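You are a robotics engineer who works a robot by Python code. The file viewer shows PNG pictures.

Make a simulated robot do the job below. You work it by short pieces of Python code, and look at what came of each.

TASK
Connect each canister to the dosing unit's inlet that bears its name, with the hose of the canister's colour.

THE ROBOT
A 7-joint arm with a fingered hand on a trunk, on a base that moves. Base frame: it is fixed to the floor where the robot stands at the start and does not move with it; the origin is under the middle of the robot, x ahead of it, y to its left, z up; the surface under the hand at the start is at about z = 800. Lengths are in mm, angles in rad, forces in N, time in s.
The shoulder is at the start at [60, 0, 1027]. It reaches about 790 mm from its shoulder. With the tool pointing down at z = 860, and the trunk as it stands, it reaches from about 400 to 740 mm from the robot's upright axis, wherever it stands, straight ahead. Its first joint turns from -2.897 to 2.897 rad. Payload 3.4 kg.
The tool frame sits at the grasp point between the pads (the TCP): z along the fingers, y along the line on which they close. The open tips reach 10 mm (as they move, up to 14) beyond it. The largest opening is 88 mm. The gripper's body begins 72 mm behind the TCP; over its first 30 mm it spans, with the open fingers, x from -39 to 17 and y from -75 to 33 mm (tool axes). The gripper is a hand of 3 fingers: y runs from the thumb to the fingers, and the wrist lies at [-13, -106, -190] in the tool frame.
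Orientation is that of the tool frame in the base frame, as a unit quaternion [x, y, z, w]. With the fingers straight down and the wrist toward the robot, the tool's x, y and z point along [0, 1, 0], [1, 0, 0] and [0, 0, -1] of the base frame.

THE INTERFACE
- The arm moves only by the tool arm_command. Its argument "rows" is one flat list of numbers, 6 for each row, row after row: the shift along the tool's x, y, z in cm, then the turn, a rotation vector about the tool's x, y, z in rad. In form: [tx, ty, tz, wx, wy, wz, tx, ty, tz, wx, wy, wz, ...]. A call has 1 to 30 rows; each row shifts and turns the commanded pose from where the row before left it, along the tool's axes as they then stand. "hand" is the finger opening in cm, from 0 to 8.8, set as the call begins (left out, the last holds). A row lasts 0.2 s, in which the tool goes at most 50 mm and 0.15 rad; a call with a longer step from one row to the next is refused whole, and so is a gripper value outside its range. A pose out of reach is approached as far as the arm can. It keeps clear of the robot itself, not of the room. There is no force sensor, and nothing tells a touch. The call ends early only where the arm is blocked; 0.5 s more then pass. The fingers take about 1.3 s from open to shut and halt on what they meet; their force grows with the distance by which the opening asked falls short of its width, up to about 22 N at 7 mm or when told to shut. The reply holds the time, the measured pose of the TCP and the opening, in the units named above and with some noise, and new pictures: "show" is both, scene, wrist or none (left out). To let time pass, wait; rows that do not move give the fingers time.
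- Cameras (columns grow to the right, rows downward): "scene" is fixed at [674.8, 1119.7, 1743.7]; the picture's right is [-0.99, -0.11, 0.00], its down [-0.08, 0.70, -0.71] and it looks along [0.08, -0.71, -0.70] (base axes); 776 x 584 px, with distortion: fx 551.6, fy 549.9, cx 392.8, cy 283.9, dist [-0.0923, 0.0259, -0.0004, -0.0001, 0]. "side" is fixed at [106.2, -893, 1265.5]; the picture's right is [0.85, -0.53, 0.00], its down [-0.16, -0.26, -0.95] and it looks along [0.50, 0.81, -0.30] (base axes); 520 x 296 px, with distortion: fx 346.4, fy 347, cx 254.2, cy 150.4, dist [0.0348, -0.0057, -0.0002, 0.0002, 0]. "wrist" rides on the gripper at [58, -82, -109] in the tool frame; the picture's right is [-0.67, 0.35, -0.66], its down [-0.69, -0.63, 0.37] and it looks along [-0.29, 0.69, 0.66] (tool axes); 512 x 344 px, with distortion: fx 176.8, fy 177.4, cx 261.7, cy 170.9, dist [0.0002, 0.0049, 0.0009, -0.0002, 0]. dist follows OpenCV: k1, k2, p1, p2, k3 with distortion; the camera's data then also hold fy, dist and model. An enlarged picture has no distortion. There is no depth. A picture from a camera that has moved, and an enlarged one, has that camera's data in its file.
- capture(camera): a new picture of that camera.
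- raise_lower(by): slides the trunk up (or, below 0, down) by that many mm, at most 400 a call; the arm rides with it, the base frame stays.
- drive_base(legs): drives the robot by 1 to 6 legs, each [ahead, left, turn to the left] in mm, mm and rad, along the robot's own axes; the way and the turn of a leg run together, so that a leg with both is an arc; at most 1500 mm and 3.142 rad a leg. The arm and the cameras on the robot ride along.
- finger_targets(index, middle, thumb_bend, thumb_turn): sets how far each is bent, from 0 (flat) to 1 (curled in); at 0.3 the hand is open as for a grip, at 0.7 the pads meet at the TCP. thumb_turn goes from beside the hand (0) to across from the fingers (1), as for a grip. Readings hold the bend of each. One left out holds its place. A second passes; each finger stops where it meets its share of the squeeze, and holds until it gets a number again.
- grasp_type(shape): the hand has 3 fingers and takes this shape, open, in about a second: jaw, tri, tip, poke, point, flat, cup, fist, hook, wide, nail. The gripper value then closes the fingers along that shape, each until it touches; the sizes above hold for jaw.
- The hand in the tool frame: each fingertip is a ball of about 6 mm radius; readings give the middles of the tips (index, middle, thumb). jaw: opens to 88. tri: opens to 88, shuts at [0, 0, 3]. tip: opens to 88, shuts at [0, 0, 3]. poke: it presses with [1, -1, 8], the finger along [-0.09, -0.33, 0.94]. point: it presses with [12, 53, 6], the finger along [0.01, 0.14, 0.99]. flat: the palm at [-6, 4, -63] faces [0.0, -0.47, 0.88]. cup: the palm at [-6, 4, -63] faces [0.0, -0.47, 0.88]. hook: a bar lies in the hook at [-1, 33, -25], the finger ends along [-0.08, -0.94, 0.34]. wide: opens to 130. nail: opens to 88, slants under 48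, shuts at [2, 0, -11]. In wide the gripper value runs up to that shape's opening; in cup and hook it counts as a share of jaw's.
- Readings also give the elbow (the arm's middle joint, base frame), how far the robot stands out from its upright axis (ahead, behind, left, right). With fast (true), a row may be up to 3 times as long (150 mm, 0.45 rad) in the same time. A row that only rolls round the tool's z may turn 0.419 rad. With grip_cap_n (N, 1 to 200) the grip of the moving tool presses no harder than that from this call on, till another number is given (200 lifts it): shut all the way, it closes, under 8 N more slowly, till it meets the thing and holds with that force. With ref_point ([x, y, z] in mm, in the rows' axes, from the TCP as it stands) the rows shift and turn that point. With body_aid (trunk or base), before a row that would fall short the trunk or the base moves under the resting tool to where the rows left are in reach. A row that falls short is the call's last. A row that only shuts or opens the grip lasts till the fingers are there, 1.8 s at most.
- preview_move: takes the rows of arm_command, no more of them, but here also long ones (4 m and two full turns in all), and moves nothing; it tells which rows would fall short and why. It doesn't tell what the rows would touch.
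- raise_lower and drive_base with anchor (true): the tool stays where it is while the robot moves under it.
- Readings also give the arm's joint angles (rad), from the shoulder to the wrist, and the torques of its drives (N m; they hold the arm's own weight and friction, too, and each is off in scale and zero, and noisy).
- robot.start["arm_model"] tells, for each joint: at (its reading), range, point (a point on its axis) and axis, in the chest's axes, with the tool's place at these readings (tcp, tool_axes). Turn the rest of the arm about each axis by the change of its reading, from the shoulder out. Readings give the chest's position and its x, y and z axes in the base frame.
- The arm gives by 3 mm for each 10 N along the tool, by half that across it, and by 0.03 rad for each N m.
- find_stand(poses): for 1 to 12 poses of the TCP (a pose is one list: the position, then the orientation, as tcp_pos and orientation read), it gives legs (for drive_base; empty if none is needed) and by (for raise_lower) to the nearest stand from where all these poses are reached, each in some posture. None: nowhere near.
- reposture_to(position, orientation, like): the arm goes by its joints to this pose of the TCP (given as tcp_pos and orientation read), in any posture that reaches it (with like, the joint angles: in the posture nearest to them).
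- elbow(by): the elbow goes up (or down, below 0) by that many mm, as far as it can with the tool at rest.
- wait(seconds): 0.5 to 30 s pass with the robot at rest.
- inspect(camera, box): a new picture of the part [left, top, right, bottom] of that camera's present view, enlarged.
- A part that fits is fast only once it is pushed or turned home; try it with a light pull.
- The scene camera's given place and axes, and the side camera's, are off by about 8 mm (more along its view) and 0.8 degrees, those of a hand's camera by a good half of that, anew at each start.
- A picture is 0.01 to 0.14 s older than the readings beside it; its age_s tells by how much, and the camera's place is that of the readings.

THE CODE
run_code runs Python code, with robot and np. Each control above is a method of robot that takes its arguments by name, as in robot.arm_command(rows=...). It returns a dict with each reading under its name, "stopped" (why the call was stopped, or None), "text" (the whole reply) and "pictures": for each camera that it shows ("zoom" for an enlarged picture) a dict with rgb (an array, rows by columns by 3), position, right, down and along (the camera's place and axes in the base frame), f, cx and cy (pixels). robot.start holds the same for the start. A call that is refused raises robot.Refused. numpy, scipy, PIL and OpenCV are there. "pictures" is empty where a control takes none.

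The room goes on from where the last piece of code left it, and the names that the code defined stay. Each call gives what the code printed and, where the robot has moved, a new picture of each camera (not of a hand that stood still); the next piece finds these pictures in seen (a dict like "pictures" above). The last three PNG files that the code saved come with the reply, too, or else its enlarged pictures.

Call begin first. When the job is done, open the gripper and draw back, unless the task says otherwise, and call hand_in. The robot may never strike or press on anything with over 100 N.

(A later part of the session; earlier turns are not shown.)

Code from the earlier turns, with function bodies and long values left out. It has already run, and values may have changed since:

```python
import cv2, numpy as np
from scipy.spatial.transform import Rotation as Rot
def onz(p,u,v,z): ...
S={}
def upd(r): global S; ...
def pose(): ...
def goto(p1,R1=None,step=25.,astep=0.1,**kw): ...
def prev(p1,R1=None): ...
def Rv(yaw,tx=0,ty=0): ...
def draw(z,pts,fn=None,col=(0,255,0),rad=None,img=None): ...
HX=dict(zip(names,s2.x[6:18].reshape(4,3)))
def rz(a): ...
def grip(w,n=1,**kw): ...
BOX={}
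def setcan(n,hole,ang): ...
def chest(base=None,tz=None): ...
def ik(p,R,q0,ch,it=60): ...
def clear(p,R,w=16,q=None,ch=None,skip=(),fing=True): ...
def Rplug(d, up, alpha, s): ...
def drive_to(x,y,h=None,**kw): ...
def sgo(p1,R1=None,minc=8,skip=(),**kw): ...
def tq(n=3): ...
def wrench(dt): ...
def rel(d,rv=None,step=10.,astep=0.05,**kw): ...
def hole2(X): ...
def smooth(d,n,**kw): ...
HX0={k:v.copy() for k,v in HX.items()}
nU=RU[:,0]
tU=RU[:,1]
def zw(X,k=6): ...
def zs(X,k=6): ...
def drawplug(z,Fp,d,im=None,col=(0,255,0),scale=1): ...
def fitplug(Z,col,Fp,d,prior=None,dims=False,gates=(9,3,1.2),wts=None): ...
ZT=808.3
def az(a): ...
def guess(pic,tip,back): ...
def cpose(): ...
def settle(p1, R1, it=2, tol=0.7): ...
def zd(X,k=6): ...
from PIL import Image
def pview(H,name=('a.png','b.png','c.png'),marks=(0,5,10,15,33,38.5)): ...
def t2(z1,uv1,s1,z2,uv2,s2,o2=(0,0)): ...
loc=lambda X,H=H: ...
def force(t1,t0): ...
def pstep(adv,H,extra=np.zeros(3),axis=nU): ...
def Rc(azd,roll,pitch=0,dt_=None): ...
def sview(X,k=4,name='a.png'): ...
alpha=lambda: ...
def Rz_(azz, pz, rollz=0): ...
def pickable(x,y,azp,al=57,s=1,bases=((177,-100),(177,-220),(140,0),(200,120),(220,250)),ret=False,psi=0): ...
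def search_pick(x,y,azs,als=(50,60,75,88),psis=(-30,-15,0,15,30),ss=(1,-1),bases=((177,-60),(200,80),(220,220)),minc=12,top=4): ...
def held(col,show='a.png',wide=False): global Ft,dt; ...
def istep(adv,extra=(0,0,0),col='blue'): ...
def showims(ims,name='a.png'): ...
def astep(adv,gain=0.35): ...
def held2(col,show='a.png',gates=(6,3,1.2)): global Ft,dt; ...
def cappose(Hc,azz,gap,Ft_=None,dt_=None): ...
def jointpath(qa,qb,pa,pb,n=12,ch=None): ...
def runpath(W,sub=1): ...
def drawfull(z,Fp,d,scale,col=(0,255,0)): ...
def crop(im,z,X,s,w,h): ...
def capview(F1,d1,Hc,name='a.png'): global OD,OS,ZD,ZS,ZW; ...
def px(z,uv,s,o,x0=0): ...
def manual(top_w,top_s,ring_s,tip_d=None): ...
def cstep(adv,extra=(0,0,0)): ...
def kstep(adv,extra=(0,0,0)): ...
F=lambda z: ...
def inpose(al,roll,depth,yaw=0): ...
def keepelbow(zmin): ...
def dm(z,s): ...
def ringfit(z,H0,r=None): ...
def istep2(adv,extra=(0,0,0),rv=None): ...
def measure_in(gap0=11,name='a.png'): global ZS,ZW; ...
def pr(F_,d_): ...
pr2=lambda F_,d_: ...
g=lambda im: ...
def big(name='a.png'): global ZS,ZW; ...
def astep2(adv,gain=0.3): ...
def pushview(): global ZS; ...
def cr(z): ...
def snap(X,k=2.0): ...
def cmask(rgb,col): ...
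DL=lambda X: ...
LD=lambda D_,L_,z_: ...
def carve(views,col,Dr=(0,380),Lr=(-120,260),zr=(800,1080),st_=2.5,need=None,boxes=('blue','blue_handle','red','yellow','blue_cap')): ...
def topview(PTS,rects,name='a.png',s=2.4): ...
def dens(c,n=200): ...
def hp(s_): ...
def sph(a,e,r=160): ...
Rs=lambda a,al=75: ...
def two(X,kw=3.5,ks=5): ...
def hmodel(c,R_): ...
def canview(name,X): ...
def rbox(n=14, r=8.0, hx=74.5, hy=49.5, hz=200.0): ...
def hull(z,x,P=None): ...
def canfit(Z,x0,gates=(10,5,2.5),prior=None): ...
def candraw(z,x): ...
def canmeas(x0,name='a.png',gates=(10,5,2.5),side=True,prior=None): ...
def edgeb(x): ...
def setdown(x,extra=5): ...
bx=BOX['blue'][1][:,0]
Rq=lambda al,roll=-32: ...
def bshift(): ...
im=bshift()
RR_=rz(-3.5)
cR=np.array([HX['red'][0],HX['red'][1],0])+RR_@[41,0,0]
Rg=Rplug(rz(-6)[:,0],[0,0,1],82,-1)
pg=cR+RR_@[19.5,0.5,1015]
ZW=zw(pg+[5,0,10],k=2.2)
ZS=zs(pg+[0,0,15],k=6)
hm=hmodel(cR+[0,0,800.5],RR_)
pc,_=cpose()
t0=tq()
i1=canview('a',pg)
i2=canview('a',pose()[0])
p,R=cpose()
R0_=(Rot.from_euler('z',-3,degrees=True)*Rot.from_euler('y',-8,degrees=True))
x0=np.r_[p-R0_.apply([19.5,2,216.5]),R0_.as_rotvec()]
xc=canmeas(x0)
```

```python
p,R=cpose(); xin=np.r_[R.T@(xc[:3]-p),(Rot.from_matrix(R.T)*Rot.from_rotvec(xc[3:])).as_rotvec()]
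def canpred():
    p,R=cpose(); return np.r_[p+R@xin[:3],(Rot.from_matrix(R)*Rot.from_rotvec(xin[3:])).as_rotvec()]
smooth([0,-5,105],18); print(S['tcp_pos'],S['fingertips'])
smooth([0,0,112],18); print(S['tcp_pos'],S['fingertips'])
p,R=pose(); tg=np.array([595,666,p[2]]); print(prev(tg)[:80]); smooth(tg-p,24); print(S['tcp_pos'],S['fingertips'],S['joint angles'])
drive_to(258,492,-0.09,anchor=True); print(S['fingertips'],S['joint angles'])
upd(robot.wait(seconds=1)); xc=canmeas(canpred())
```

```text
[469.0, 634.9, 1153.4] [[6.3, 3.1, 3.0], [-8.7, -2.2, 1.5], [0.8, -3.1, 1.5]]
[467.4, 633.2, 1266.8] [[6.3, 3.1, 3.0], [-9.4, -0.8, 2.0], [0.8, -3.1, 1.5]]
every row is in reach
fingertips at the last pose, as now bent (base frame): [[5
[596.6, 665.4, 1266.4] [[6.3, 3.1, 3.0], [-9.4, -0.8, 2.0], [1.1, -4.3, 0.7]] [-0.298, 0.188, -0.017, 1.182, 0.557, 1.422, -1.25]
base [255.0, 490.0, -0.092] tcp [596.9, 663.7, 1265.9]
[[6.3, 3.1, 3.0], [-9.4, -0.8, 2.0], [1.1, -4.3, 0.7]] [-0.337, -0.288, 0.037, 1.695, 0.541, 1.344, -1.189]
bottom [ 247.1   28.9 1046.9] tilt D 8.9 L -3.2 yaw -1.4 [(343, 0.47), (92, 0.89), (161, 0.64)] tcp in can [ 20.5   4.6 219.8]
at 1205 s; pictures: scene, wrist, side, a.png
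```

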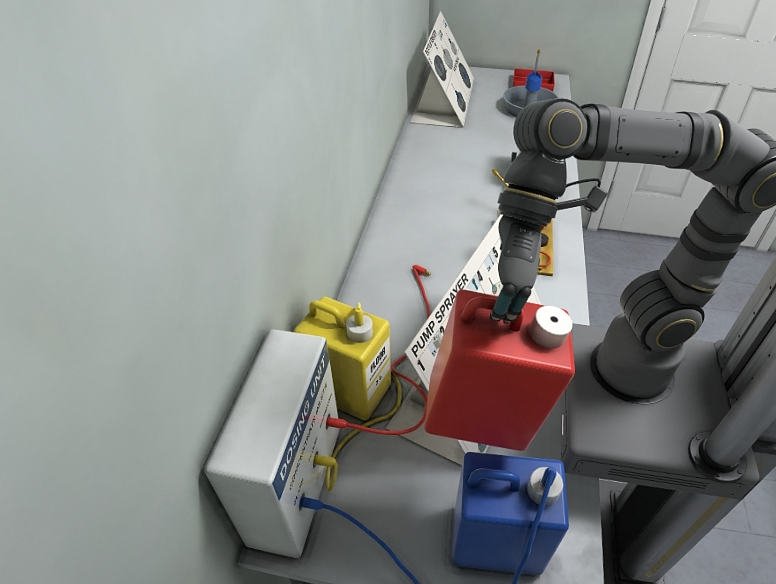

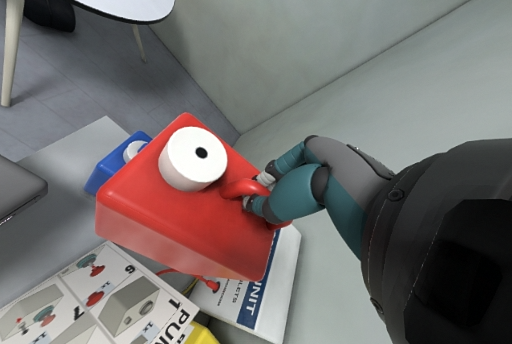

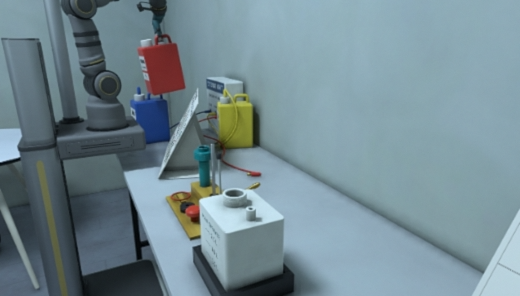

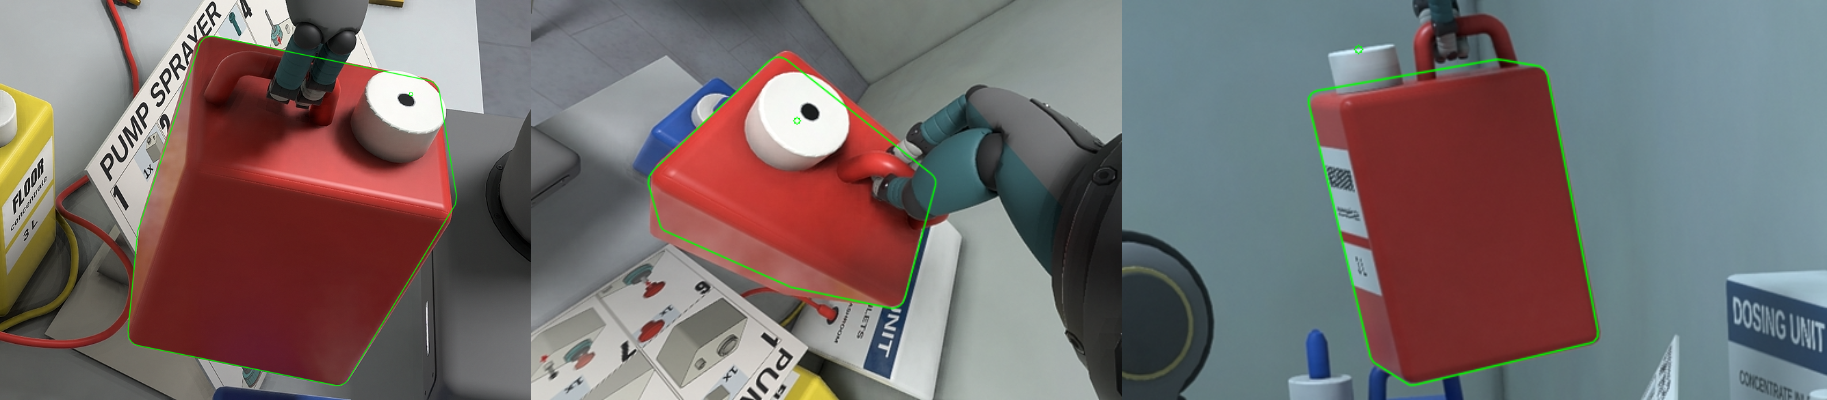

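```python
Xc_=xc[:3]+[0,0,110]; Z3=[zs(Xc_,k=3.0),zw(Xc_+[0,0,30],k=1.3),zd(Xc_,k=4.5)]
res_=[]
x0=canpred()
for hy in (49.5,51.5,53,55):
  for hx in (74.5,76):
    for r_ in (6,9):
        RBX=rbox(r=r_,hx=hx,hy=hy); x,inf=canfit(Z3,x0,gates=(8,4)); R_=Rot.from_rotvec(x[3:]).as_matrix()
        hole=x[:3]+R_@[-41,0,225.5]
        print(hy,hx,r_,inf,np.round(DL(x[:3]),1),np.round(np.degrees([-R_[:,2]@nU,R_[:,2]@tU,np.arctan2(R_[1,0],R_[0,0])]),1),np.round(hole,1))
Xh,rr,zw_,ew=hole2(hole); print(Xh,rr)
```

```text
49.5 74.5 6 [(373, 0.9), (157, 0.91), (196, 1.27)] [ 247.3   25.6 1044.8] [ 8.8 -1.7 -2. ] [ 533.8  663.6 1261.2]
49.5 74.5 9 [(265, 1.94), (159, 0.47), (190, 0.66)] [ 247.5   21.2 1046.2] [ 8.8 -0.7 -1.7] [ 533.3  663.  1262.6]
49.5 76 6 [(339, 0.84), (145, 1.83), (200, 0.5)] [ 247.9   21.9 1044.9] [ 8.1  0.9 -5.3] [ 536.5  672.2 1262.3]
49.5 76 9 [(310, 1.42), (154, 1.23), (195, 0.66)] [ 248.    21.8 1044.7] [ 8.3  0.4 -4.1] [ 535.3  669.3 1261.8]
51.5 74.5 6 [(368, 0.49), (181, 1.3), (187, 0.58)] [ 247.7   23.4 1046. ] [ 8.5  0.  -2.5] [ 535.   668.4 1263. ]
51.5 74.5 9 [(368, 0.69), (156, 0.86), (186, 0.78)] [ 247.1   25.8 1046.3] [ 9.  -1.6 -1.6] [ 533.2  664.1 1262.4]
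51.5 76 6 [(368, 0.79), (157, 1.08), (187, 2.44)] [ 246.2   23.3 1046.3] [ 8.5  0.4 -2.7] [ 536.6  669.7 1263.3]
51.5 76 9 [(370, 0.81), (165, 1.81), (192, 0.81)] [ 247.8   23.4 1045.3] [ 8.3 -0.2 -3.9] [ 535.4  668.4 1262.4]
53 74.5 6 [(367, 0.74), (175, 2.39), (191, 0.87)] [ 247.4   21.5 1045.6] [ 8.5  1.  -2.7] [ 535.5  670.7 1262.5]
53 74.5 9 [(366, 0.4), (183, 0.97), (183, 0.59)] [ 247.3   24.3 1046.3] [ 8.9 -0.6 -1.8] [ 533.7  666.4 1262.7]
53 76 6 [(369, 1.3), (128, 2.04), (199, 1.59)] [ 247.4   21.1 1044.9] [ 7.9  1.5 -5. ] [ 537.7  673.4 1262.5]
53 76 9 [(367, 0.81), (177, 1.95), (186, 1.45)] [ 248.3   23.9 1045.9] [ 8.  -0.3 -3.1] [ 536.2  667.8 1263.5]
55 74.5 6 [(362, 0.52), (120, 0.89), (198, 1.68)] [ 247.3   17.5 1044. ] [ 8.7  2.6 -2.1] [ 534.9  672.5 1260.6]
55 74.5 9 [(364, 0.52), (134, 1.46), (199, 0.74)] [ 247.4   20.5 1045.5] [ 8.7  1.4 -2.2] [ 534.8  670.8 1262.2]
55 76 6 [(348, 0.56), (101, 0.78), (184, 1.87)] [ 245.3   17.7 1044.7] [ 8.9  2.7 -1.7] [ 535.9  672.7 1260.8]
55 76 9 [(362, 0.77), (124, 1.16), (204, 1.89)] [ 246.3   19.8 1045.5] [ 8.7  1.8 -2.4] [ 535.7  671.8 1262. ]
[ 536.243  667.538 1265.105] [0.9093659545753, 0.909365954575426]
at 1205 s; pictures: 2621_zoom.png, 2624_zoom.png, 2626_zoom.png
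```

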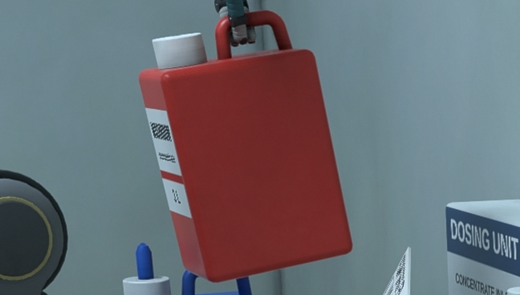

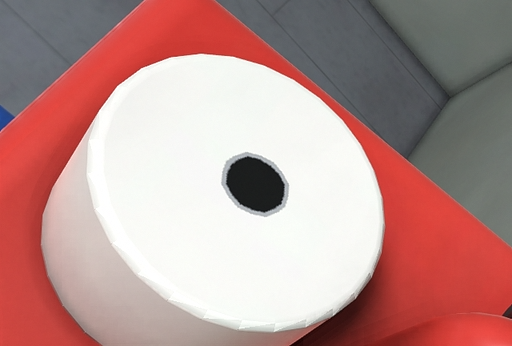

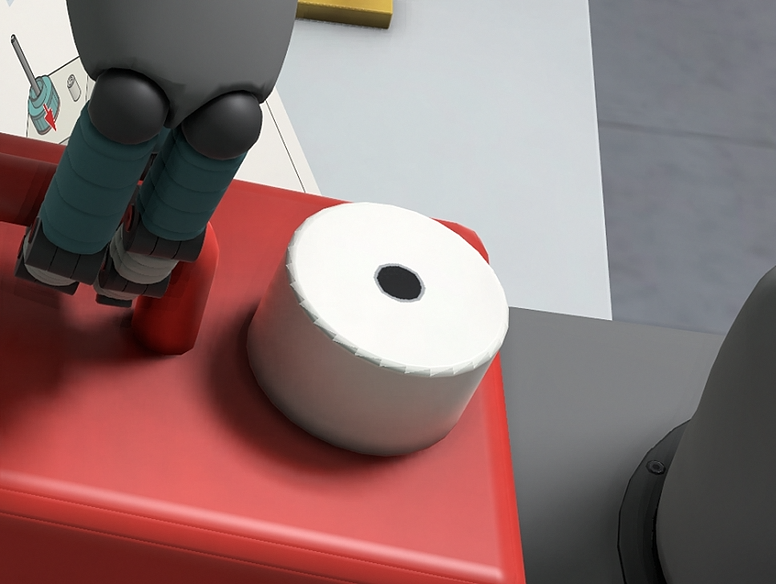

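```python
RBX=rbox(r=8,hx=74.7,hy=52.5)
xc,inf=canfit(Z3,x0,gates=(8,4,2.5)); p,R=cpose(); xin=np.r_[R.T@(xc[:3]-p),(Rot.from_matrix(R.T)*Rot.from_rotvec(xc[3:])).as_rotvec()]
def edgeb(x): 
    R_=Rot.from_rotvec(x[3:]).as_matrix(); return x[:3]+R_@np.array([-74.7,0,0]),R_
eb,Rc_=edgeb(xc); print(DL(eb),np.degrees(np.arctan2(Rc_[1,0],Rc_[0,0])))
rel([0,0,0],rv=[0,0,-0.03],astep=0.006)
eb,Rc_=edgeb(canpred()); tgt=LD(200,84,eb[2]-4); print(prev(pose()[0]+tgt-eb)[:60])
smooth(tgt-eb,26); print(S['tcp_pos'],S['fingertips'],S['joint angles'])
smooth([0,0,-95],18); upd(robot.wait(seconds=1.5))
xc=canmeas(canpred(),gates=(8,4,2.5)); eb,Rc_=edgeb(xc); print('edge',DL(eb),'pred',DL(edgeb(canpred())[0]))
```

```text
[ 321.214   19.855 1034.804] -1.769295798987599
every row is in reach
fingertips at the last pose, as now be
[722.8, 715.8, 1261.7] [[6.3, 4.6, 2.7], [-9.4, -0.8, 2.0], [1.1, -4.3, 0.7]] [-0.36, 0.243, 0.086, 1.126, 0.464, 1.335, -1.08]
bottom [123.1  88.1 945. ] tilt D 9.0 L -0.4 yaw -3.8 [(425, 0.28), (137, 1.64), (134, 0.79)] tcp in can [ 19.2  -0.9 220. ]
edge [196.839  86.401 933.338] pred [198.97   84.841 933.176]
at 1217 s; pictures: scene, wrist, side, a.png
```

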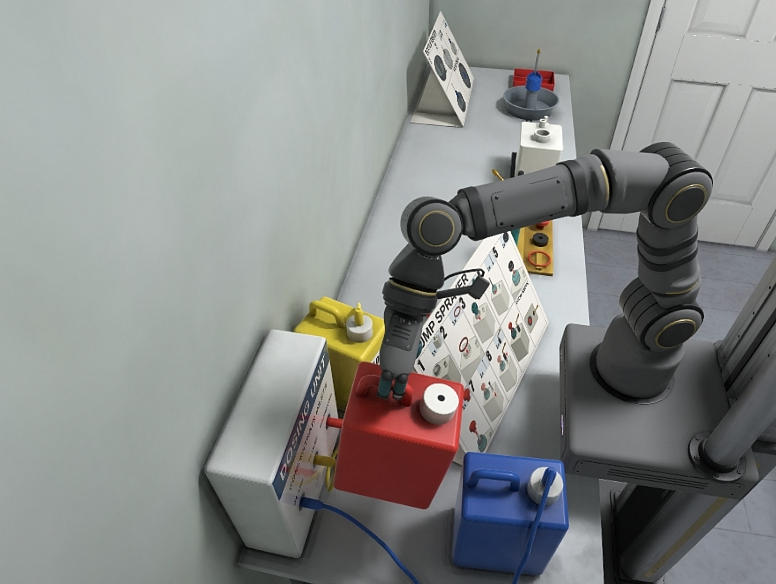

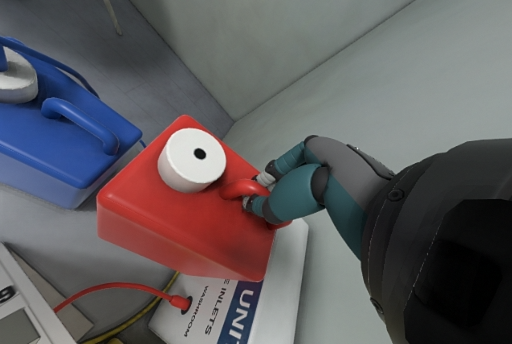

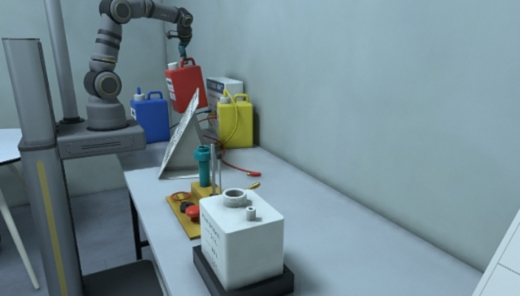

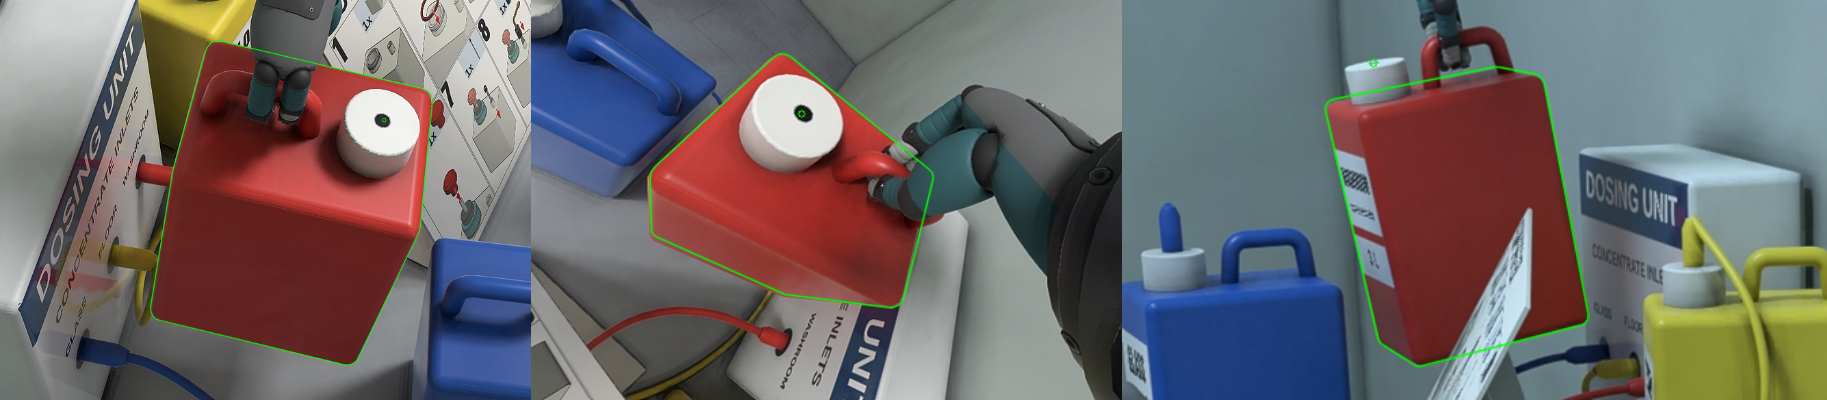

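```python
def resync(x):
    global xin
    p,R=cpose(); xin=np.r_[R.T@(x[:3]-p),(Rot.from_matrix(R.T)*Rot.from_rotvec(x[3:])).as_rotvec()]
resync(xc)
smooth(-7*nU-2.5*tU+[0,0,-20],8); smooth([0,0,-50],14); upd(robot.wait(seconds=1)); print(S['joint torques'])
xc=canmeas(canpred(),gates=(6,3,2)); eb,Rc_=edgeb(xc); print('edge',DL(eb),'pred',DL(edgeb(canpred())[0]))
Image.fromarray(zs(LD(45,100,880),k=5)['rgb']).save('b.png')
```

```text
[-0.1, -14.69, 0.99, -22.1, 2.06, -1.52, 0.23]
bottom [133.1  86.2 875.9] tilt D 8.8 L -0.8 yaw -3.6 [(395, 0.27), (129, 0.87), (86, 0.7)] tcp in can [ 19.3  -0.4 220.3]
edge [206.838  84.372 864.365] pred [206.197  83.359 864.489]
at 1224 s; pictures: scene, wrist, side, a.png, b.png
```

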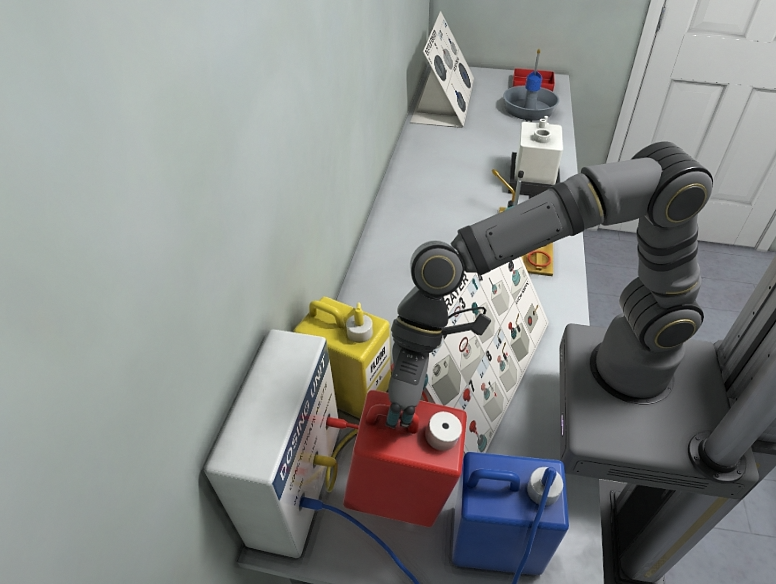

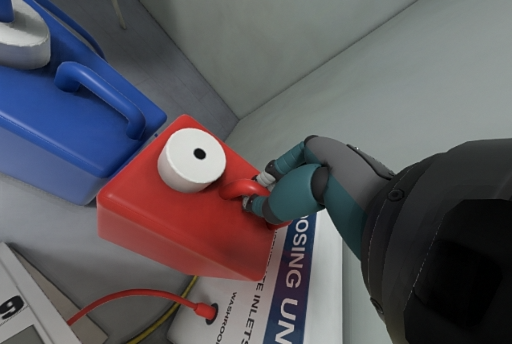

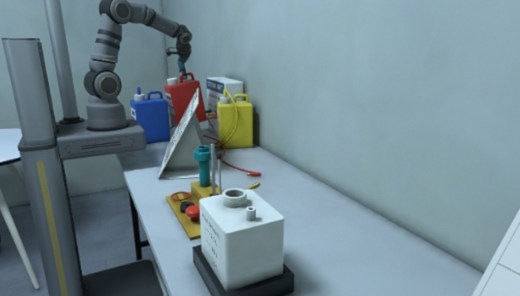

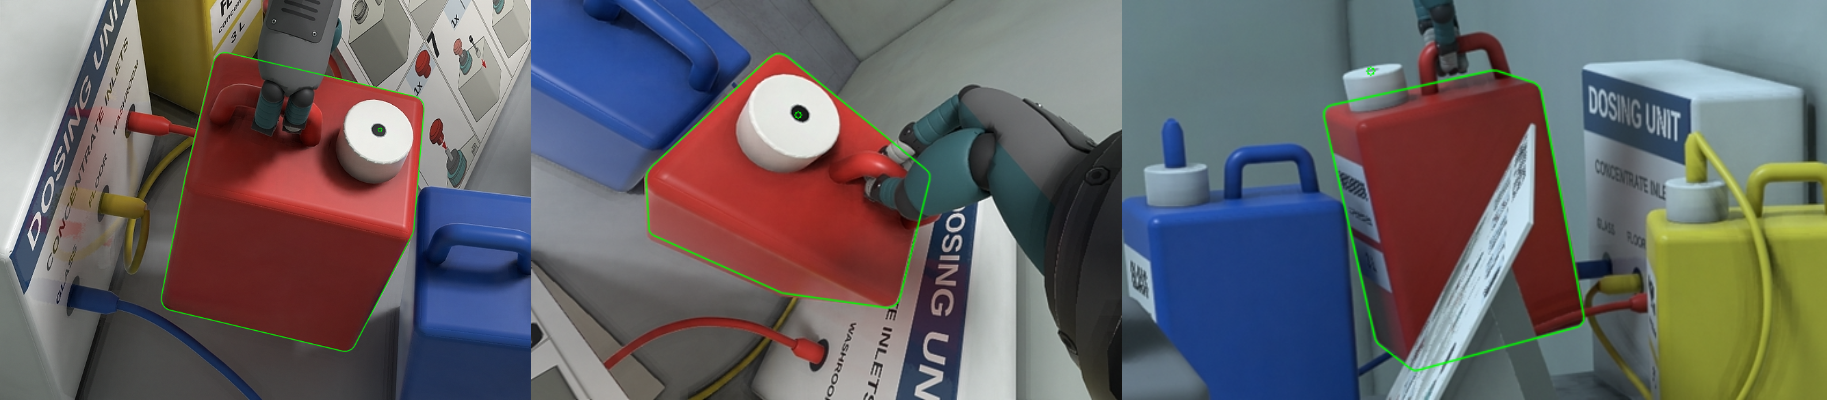

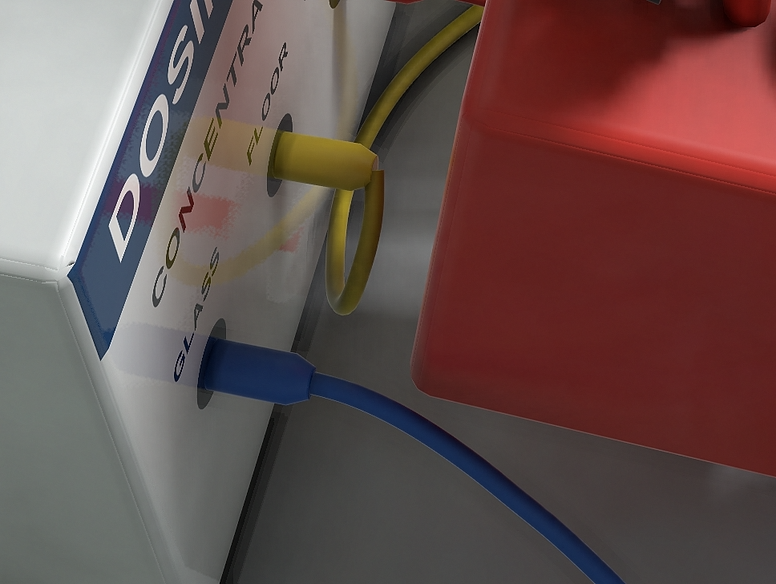

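```python
resync(xc)
smooth(7.5*nU+[0,0,-25],10); smooth([0,0,-25],10); upd(robot.wait(seconds=1)); print(S['joint torques'])
xc=canmeas(canpred(),gates=(6,3,2)); eb,Rc_=edgeb(xc); print('edge',DL(eb),'pred',DL(edgeb(canpred())[0]))
Image.fromarray(np.hstack([zs(LD(60,100,850),k=4)['rgb'][:512],cv2.resize(zw(LD(110,20,830),k=2.2)['rgb'],(762,512))])).save('b.png')
```

```text
[-0.14, -15.27, 1.63, -21.45, 1.9, -1.03, 0.21]
bottom [127.   81.8 826.4] tilt D 8.5 L 0.5 yaw -3.7 [(291, 0.24), (147, 0.5), (79, 0.52)] tcp in can [ 19.   -1.6 220.6]
edge [200.854  79.947 815.332] pred [200.142  83.779 815.358]
at 1230 s; pictures: scene, wrist, side, a.png, b.png
```

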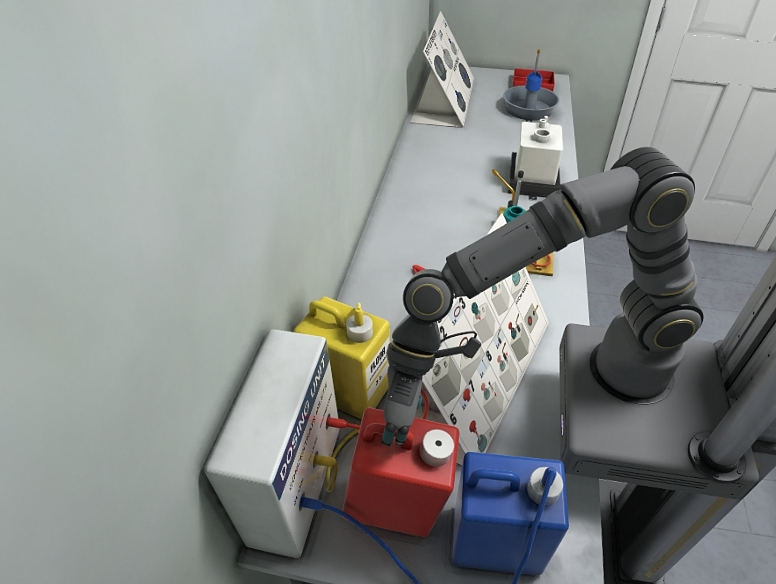

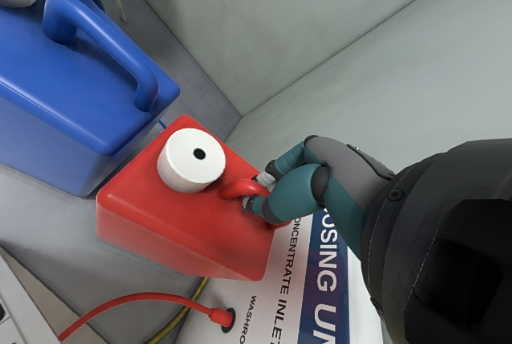

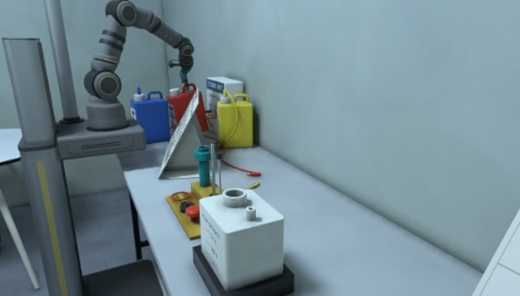

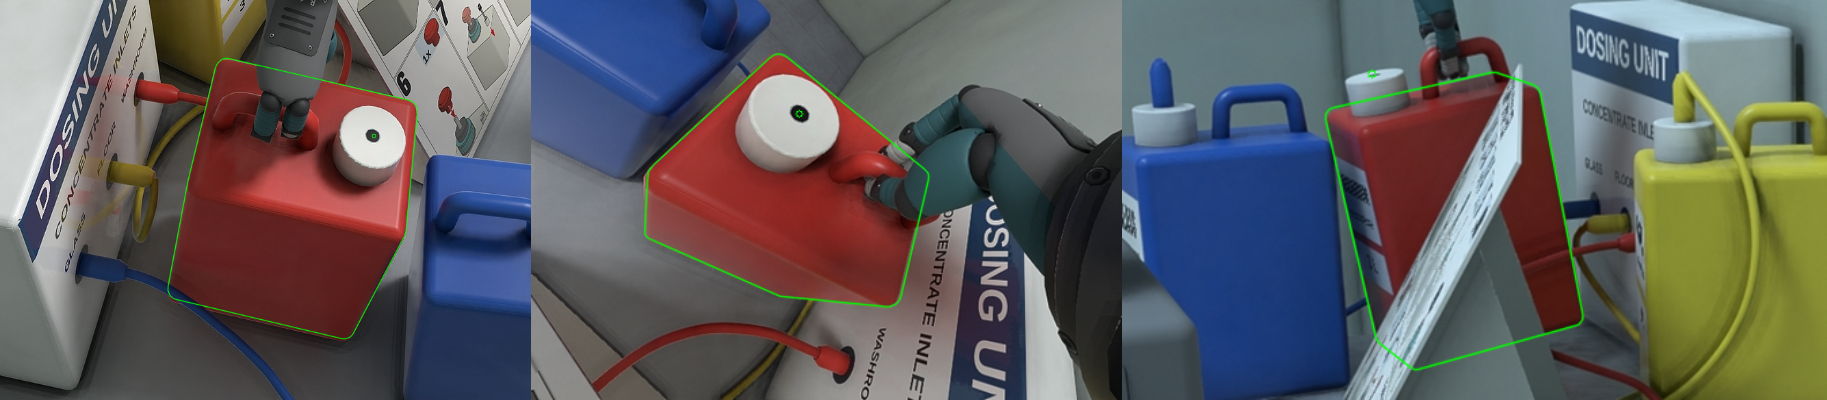

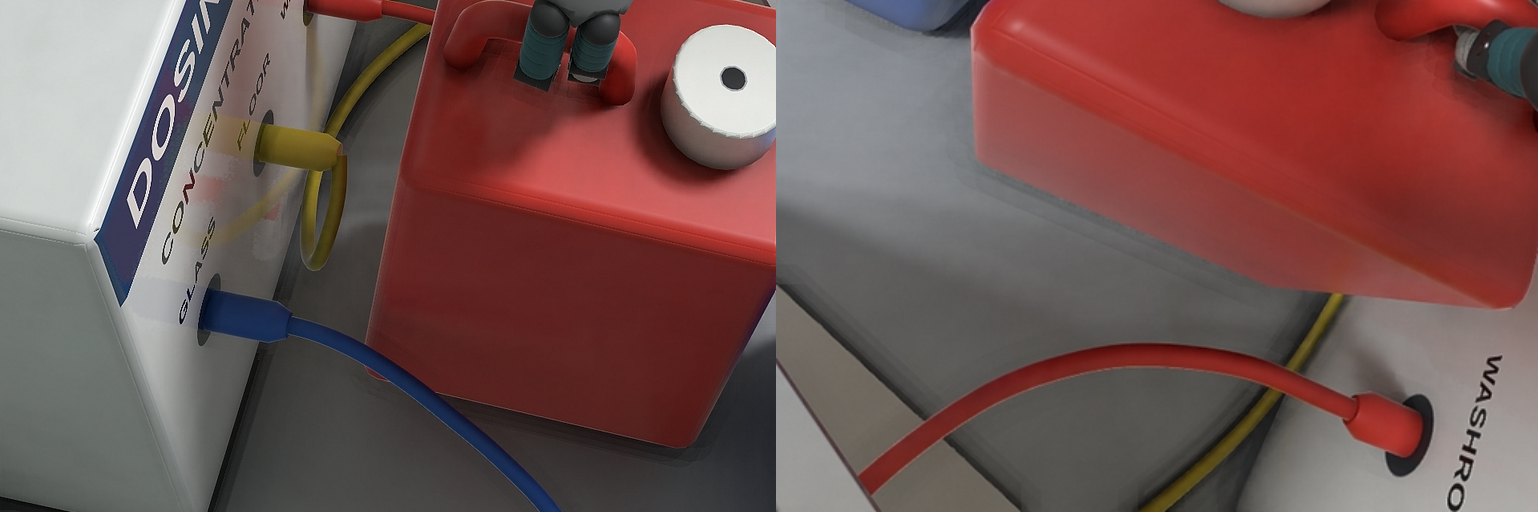

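```python
resync(xc); smooth(1.5*nU+3.5*tU,4); upd(robot.wait(seconds=1))
xc=canmeas(canpred(),gates=(6,3,2)); print(DL(edgeb(xc)[0]))
t0=tq(1)
x0=setdown(xc,extra=4)
xc=canmeas(x0,name='a.png',gates=(8,4,2))
```

```text
bottom [124.   88.8 827.2] tilt D 9.1 L -0.3 yaw -3.7 [(358, 0.38), (176, 0.9), (70, 0.44)] tcp in can [ 19.8  -0.7 220.2]
[197.747  86.999 815.408]
low 16.10763878707769 theta 9.101541911373168 58.34932707345663 232.26070352487966
[723.3, 717.7, 1032.1] [-3. -1. -3.]
[742.7, 715.7, 1026.3] [-13.  -6.  -6.] [[6.2, 3.1, 2.9], [-8.4, -0.9, 2.3], [1.1, -4.3, 0.7]]
[758.6, 715.9, 1019.2] [-18.  -8. -12.] [[6.2, 3.1, 2.9], [-8.4, -0.9, 2.3], [-0.7, -2.5, 0.6]]
bottom [124.   89.8 798.8] tilt D -0.0 L -0.6 yaw -3.0 [(356, 0.44), (110, 1.04), (83, 0.67)] tcp in can [ 18.5  -0.3 219.4]
at 1240 s; pictures: scene, wrist, side, a.png
```

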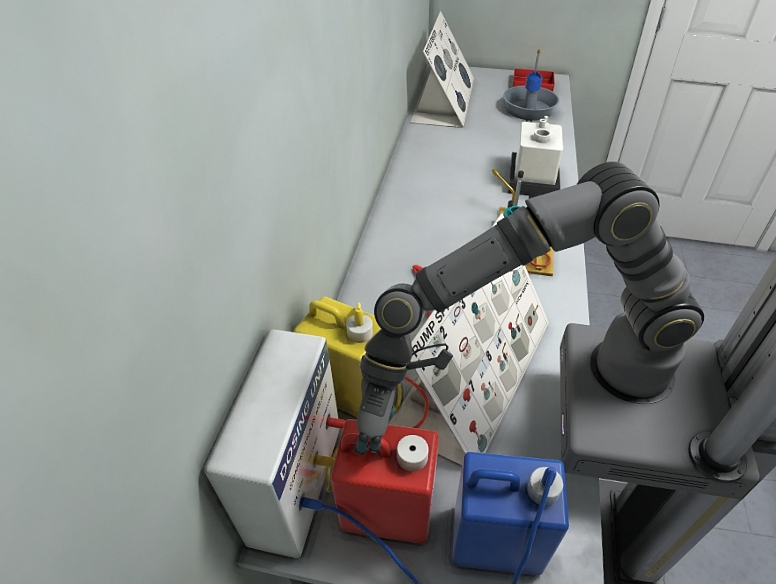

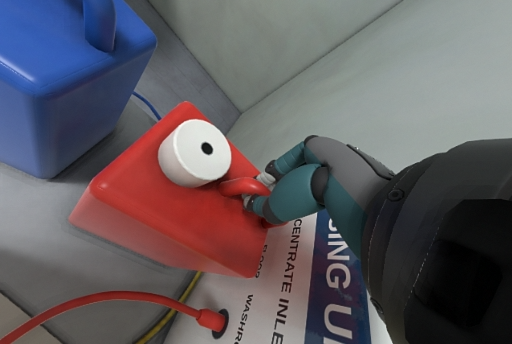

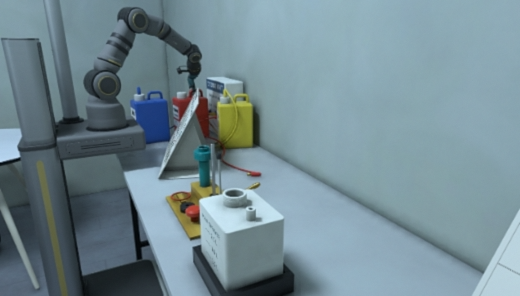

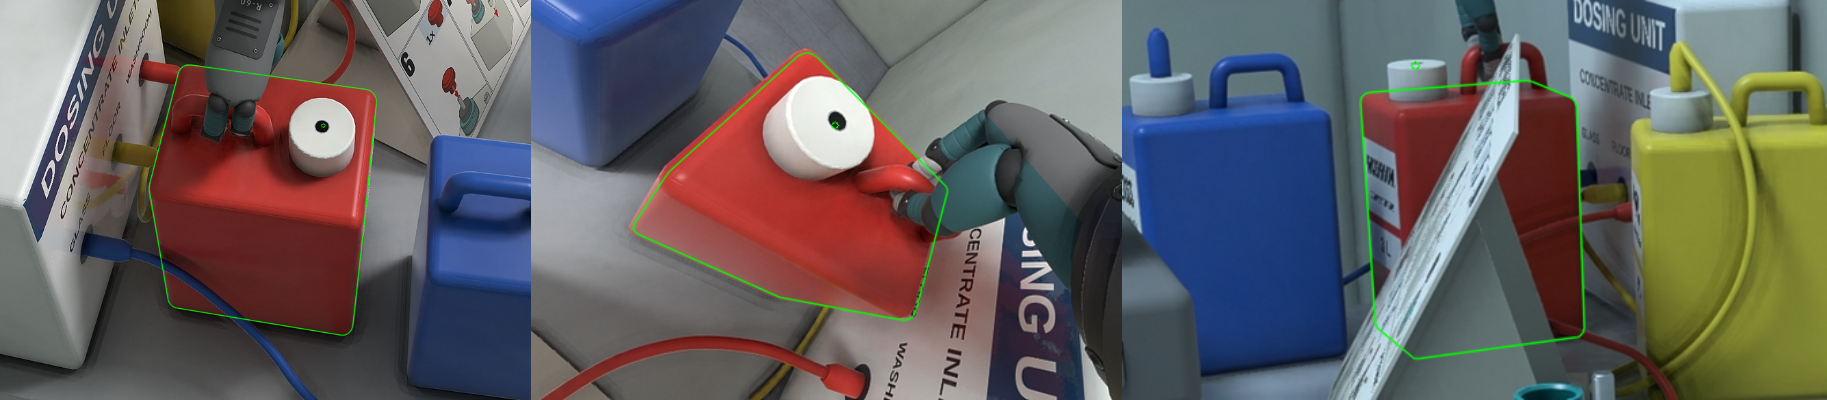

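```python
rel([0,0,-4],step=1.5); print(np.round(wrench(tq(1)-t0)))
grip(44,n=2); rel([-2,0,25],step=8); rel([-10,0,70],step=25)
Xh,rr,zw_,ew=hole2(LD(165,89,1026)); print(Xh,rr,'shift from start',Xh-HX0['red'],np.linalg.norm((Xh-HX0['red'])[:2]))
HX['red']=np.array([Xh[0],Xh[1],1026.1]); setcan('red',Xh,-3.3)
for n_ in ('red','blue','yellow'): BOX[n_]=(BOX[n_][0],BOX[n_][1],np.array([75,52.5,100.]))
sview(LD(110,80,920),k=3.5,name='a.png')
```

```text
[-23. -11. -16.]
[ 697.733  720.85  1027.175] [0.05454967925816577, 0.05454967925801697] shift from start [-32.954  -7.274   1.99 ] 33.747282673870636
at 1246 s; pictures: scene, wrist, side, a.png
```

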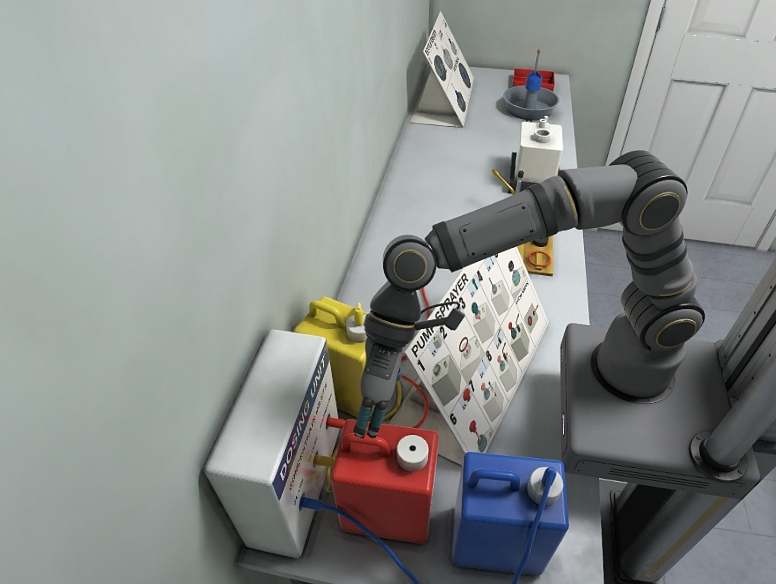

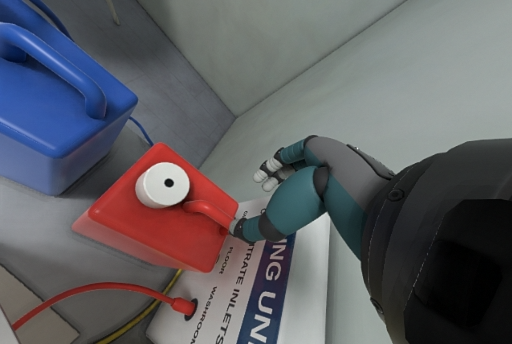

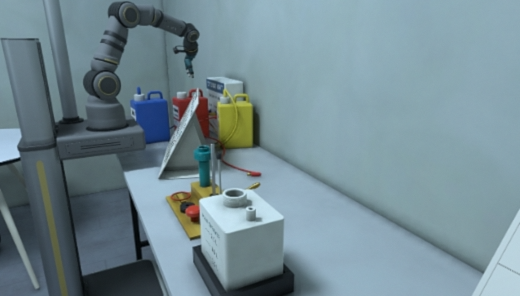

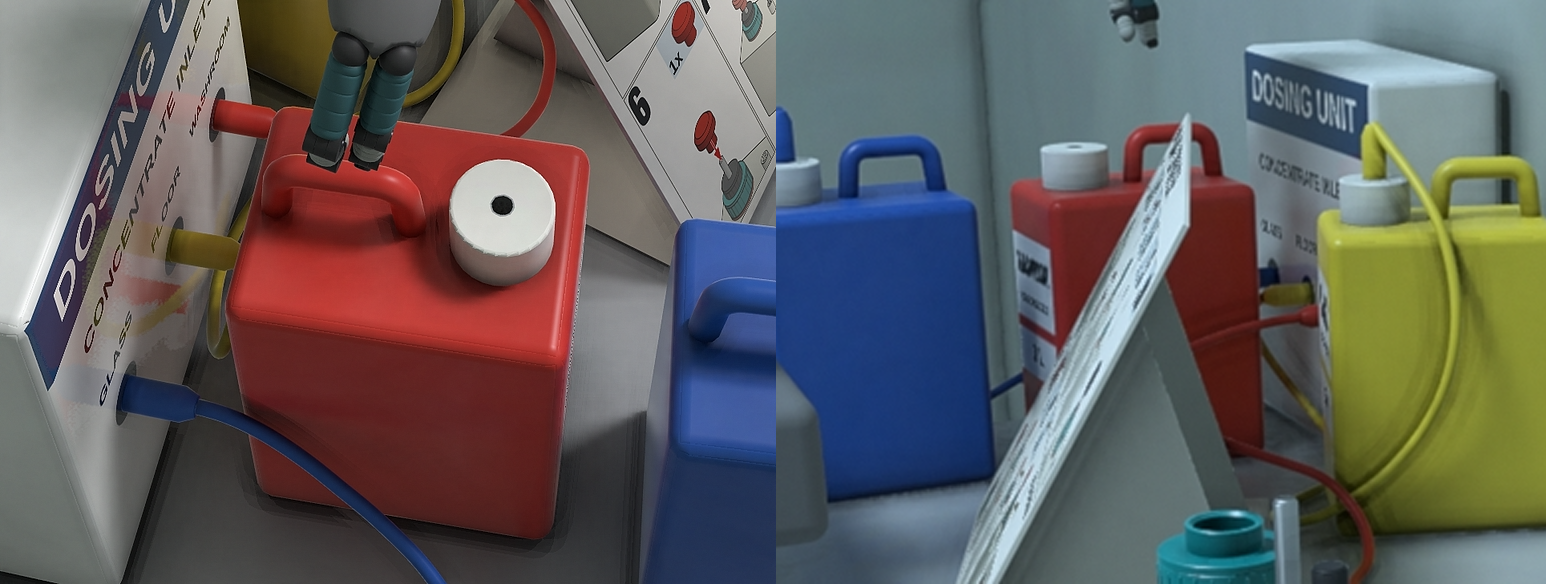

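```python
Hc=HX['red'].copy(); al=np.radians(63); dt_=np.array([-np.sin(al),0,np.cos(al)]); Ft_=np.array([0,0.5,3.5])+14*dt_
for base in [(200,335),(230,400),(250,450),(255,490)]:
    ch=chest((base[0],base[1],-0.09),1113.)
    for azz in (10,25,40,55):
        p_,R_=cappose(Hc,azz,-11,Ft_,dt_); q,e=ik(p_,R_,[-1,0.1,0,2.2,1.2,-0.7,-0.3],ch,it=80)
        print(base,azz,round(e,3),np.round(q,2),clear(p_,R_,w=12,q=q,ch=ch,skip=('red_cap',))[:2])
```

```text
(200, 335) 10 0.0 [-1.12  0.97  0.1   1.08  1.85 -1.48  0.18] [(11, 'bplug', 'h4'), (16, 'blue_handle', 'h3')]
(200, 335) 25 0.0 [-1.08  0.76  0.1   1.46  1.68 -1.21  0.27] [(9, 'bplug', 'h4'), (23, 'blue_handle', 'h3')]
(200, 335) 40 0.0 [-1.02  0.61  0.08  1.71  1.44 -0.94  0.37] [(22, 'red_handle', 'f0'), (31, 'red', 'f1')]
(200, 335) 55 0.0 [-0.95  0.51  0.04  1.88  1.07 -0.69  0.56] [(20, 'red_handle', 'f0'), (31, 'red', 'f1')]
(230, 400) 10 0.0 [-1.09  0.69  0.11  1.57  1.83 -1.41  0.38] [(11, 'bplug', 'h4'), (16, 'blue_handle', 'h3')]
(230, 400) 25 0.0 [-1.05  0.53  0.1   1.84  1.63 -1.17  0.44] [(9, 'bplug', 'h4'), (23, 'blue_handle', 'h3')]
(230, 400) 40 0.001 [-1.01  0.4   0.06  2.05  1.33 -0.93  0.54] [(22, 'red_handle', 'f0'), (31, 'red', 'f1')]
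(230, 400) 55 0.0 [-0.91  0.31  0.01  2.19  0.89 -0.72  0.75] [(20, 'red_handle', 'f0'), (31, 'red', 'f1')]
(250, 450) 10 0.0 [-1.07  0.53  0.1   1.85  1.81 -1.36  0.49] [(11, 'bplug', 'h4'), (16, 'blue_handle', 'h3')]
(250, 450) 25 0.0 [-1.04  0.38  0.08  2.09  1.58 -1.13  0.54] [(9, 'bplug', 'h4'), (23, 'blue_handle', 'h3')]
(250, 450) 40 0.0 [-0.99  0.25  0.03  2.28  1.25 -0.91  0.65] [(22, 'red_handle', 'f0'), (31, 'red', 'f1')]
(250, 450) 55 0.0 [-0.89  0.17 -0.03  2.4   0.75 -0.73  0.87] [(20, 'red_handle', 'f0'), (31, 'red', 'f1')]
(255, 490) 10 0.0 [-1.04  0.42  0.08  2.03  1.78 -1.3   0.54] [(11, 'bplug', 'h4'), (16, 'blue_handle', 'h3')]
(255, 490) 25 0.0 [-1.01  0.28  0.05  2.25  1.52 -1.09  0.6 ] [(9, 'bplug', 'h4'), (23, 'blue_handle', 'h3')]
(255, 490) 40 0.0 [-0.95  0.16 -0.01  2.42  1.14 -0.88  0.72] [(22, 'red_handle', 'f0'), (31, 'red', 'f1')]
(255, 490) 55 0.0 [-0.85  0.08 -0.09  2.52  0.59 -0.72  0.97] [(20, 'red_handle', 'f0'), (31, 'red', 'f1')]
at 1246 s; pictures: none, as the robot has not moved
```

```python
sgo(np.array([720,660,1210.]),Rv(30),minc=30,step=20); print(S['joint angles'])
grip(70,n=2); upd(robot.grasp_type(shape='tip')); grip(24,n=2,grip_cap_n=10); print(S['shape'],S['width'],S['fingertips'])
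drive_to(185,480,-0.09); drive_to(185,60,-0.09); print(S['joint angles'])
ZS=zs([720,110,808],k=6); Image.fromarray(ZS['rgb']).save('a.png')
```

```text
path clearance (68, 'red_handle', 'f0', np.float64(0.08)) ik 0.0 [-0.39 -0.03  0.03  1.63  0.15  0.91 -0.24]
[-0.37, -0.037, 0.047, 1.634, 0.155, 0.915, -0.255]
tip 25.8 [[0.6, 17.2, 3.2], [-7.8, -4.0, -39.4], [0.3, -19.3, 1.6]]
base [191.3, 478.8, -0.09] tcp [648.1, 648.0, 1211.7]
base [177.9, 50.7, -0.089] tcp [641.7, 220.6, 1212.2]
[-0.368, -0.038, 0.047, 1.634, 0.157, 0.916, -0.258]
at 1256 s; pictures: scene, wrist, side, a.png
```

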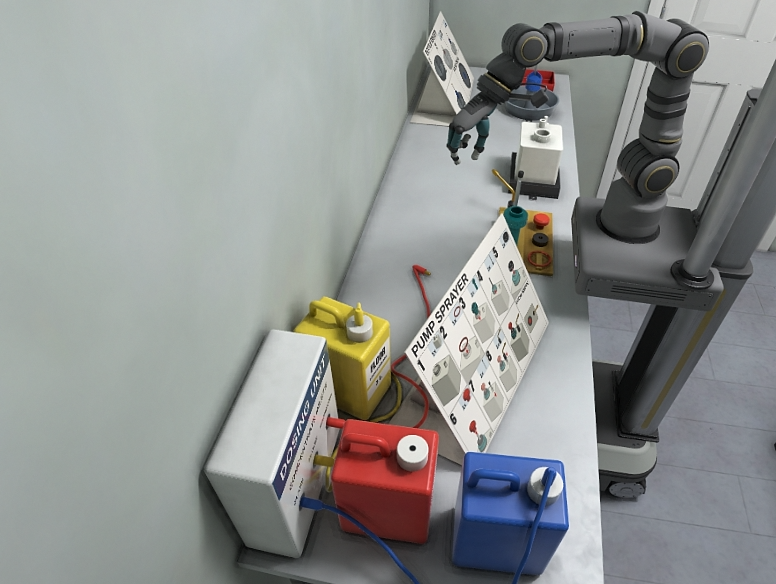

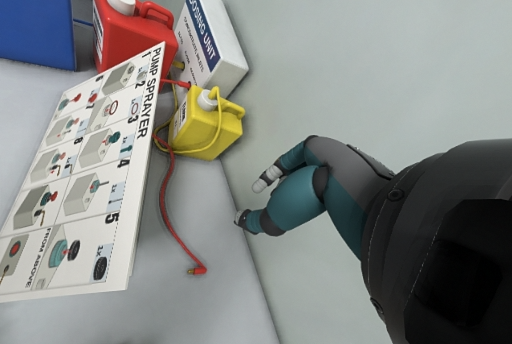

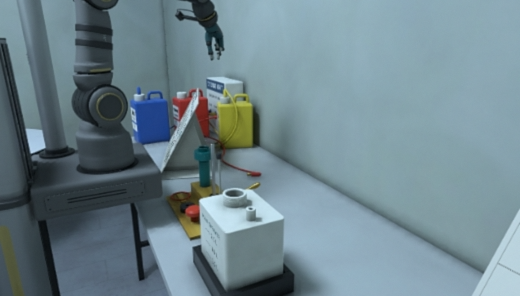

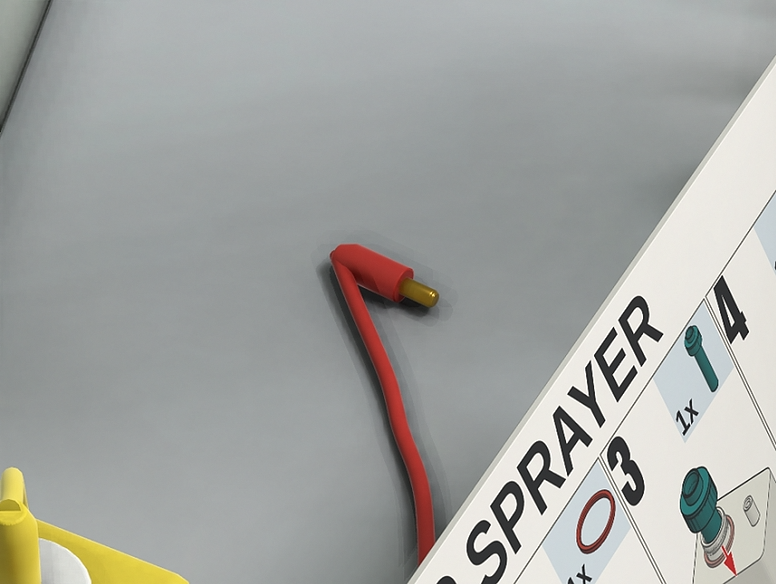

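```python
Fp,dp=guess(ZS,(437,299),(335,254)); ZW=zw(Fp,k=4)
Fp,dp,i1=fitplug([ZS,ZW],'red',Fp,dp,gates=(4,2,1),prior=lambda F_,d_:[(F_[2]-ZT)*20,d_[2]*300]); print(Fp,dp,np.degrees(np.arctan2(dp[1],dp[0])),i1)
Sw=Fp-32.7*dp; print('swivel',Sw)
hs_=[onz(ZS,*u,806) for u in [(345,275),(362,320),(385,380),(400,425),(422,490),(428,555)]]; print(np.round(hs_)); print(np.degrees(np.arctan2(*(hs_[2]-Sw)[[1,0]])))
Image.fromarray(np.hstack([drawplug(ZS,Fp,dp,scale=1)[:516],drawplug(ZW,Fp,dp,scale=1.5)[:516]])).save('a.png')
for a_ in (150,170,190,210,240,270):
    f_=Sw+32.7*az(a_); print(a_,pickable(f_[0],f_[1],a_,al=63,s=-1,bases=((180,50),(180,-30),(190,120)),ret=True))
```

```text
[713.469 104.84  808.297] [-0.871  0.491 -0.   ] 150.61131077073307 {'n': [94, 71], 'med': [0.11, 0.16]}
swivel [741.961  88.793 808.3  ]
[[739.  98. 806.]
 [730. 126. 806.]
 [718. 161. 806.]
 [710. 186. 806.]
 [698. 222. 806.]
 [694. 257. 806.]]
108.77962917685636
150 (-99, 'reach')
170 (-99, 'reach')
190 (-18, (190, 120), array([-0.29,  1.36, -0.09,  0.81, -0.56,  1.45,  1.61]), (-18, 'sign', 'fore0.3'))
210 (4, (190, 120), array([-0.42,  1.19, -0.22,  1.18, -0.63,  1.09,  1.49]), (4, 'sign', 'fore0.4'))
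240 (-16, (190, 120), array([-0.7 ,  1.1 , -0.56,  1.57, -0.61,  0.5 ,  1.26]), (-16, 'sign', 'fore0.6'))
270 (-27, (180, -30), array([-1.13,  1.23, -0.81,  1.57, -0.01,  0.25,  0.64]), (-27, 'sign', 'fore0.6'))
at 1256 s; pictures: a.png
```

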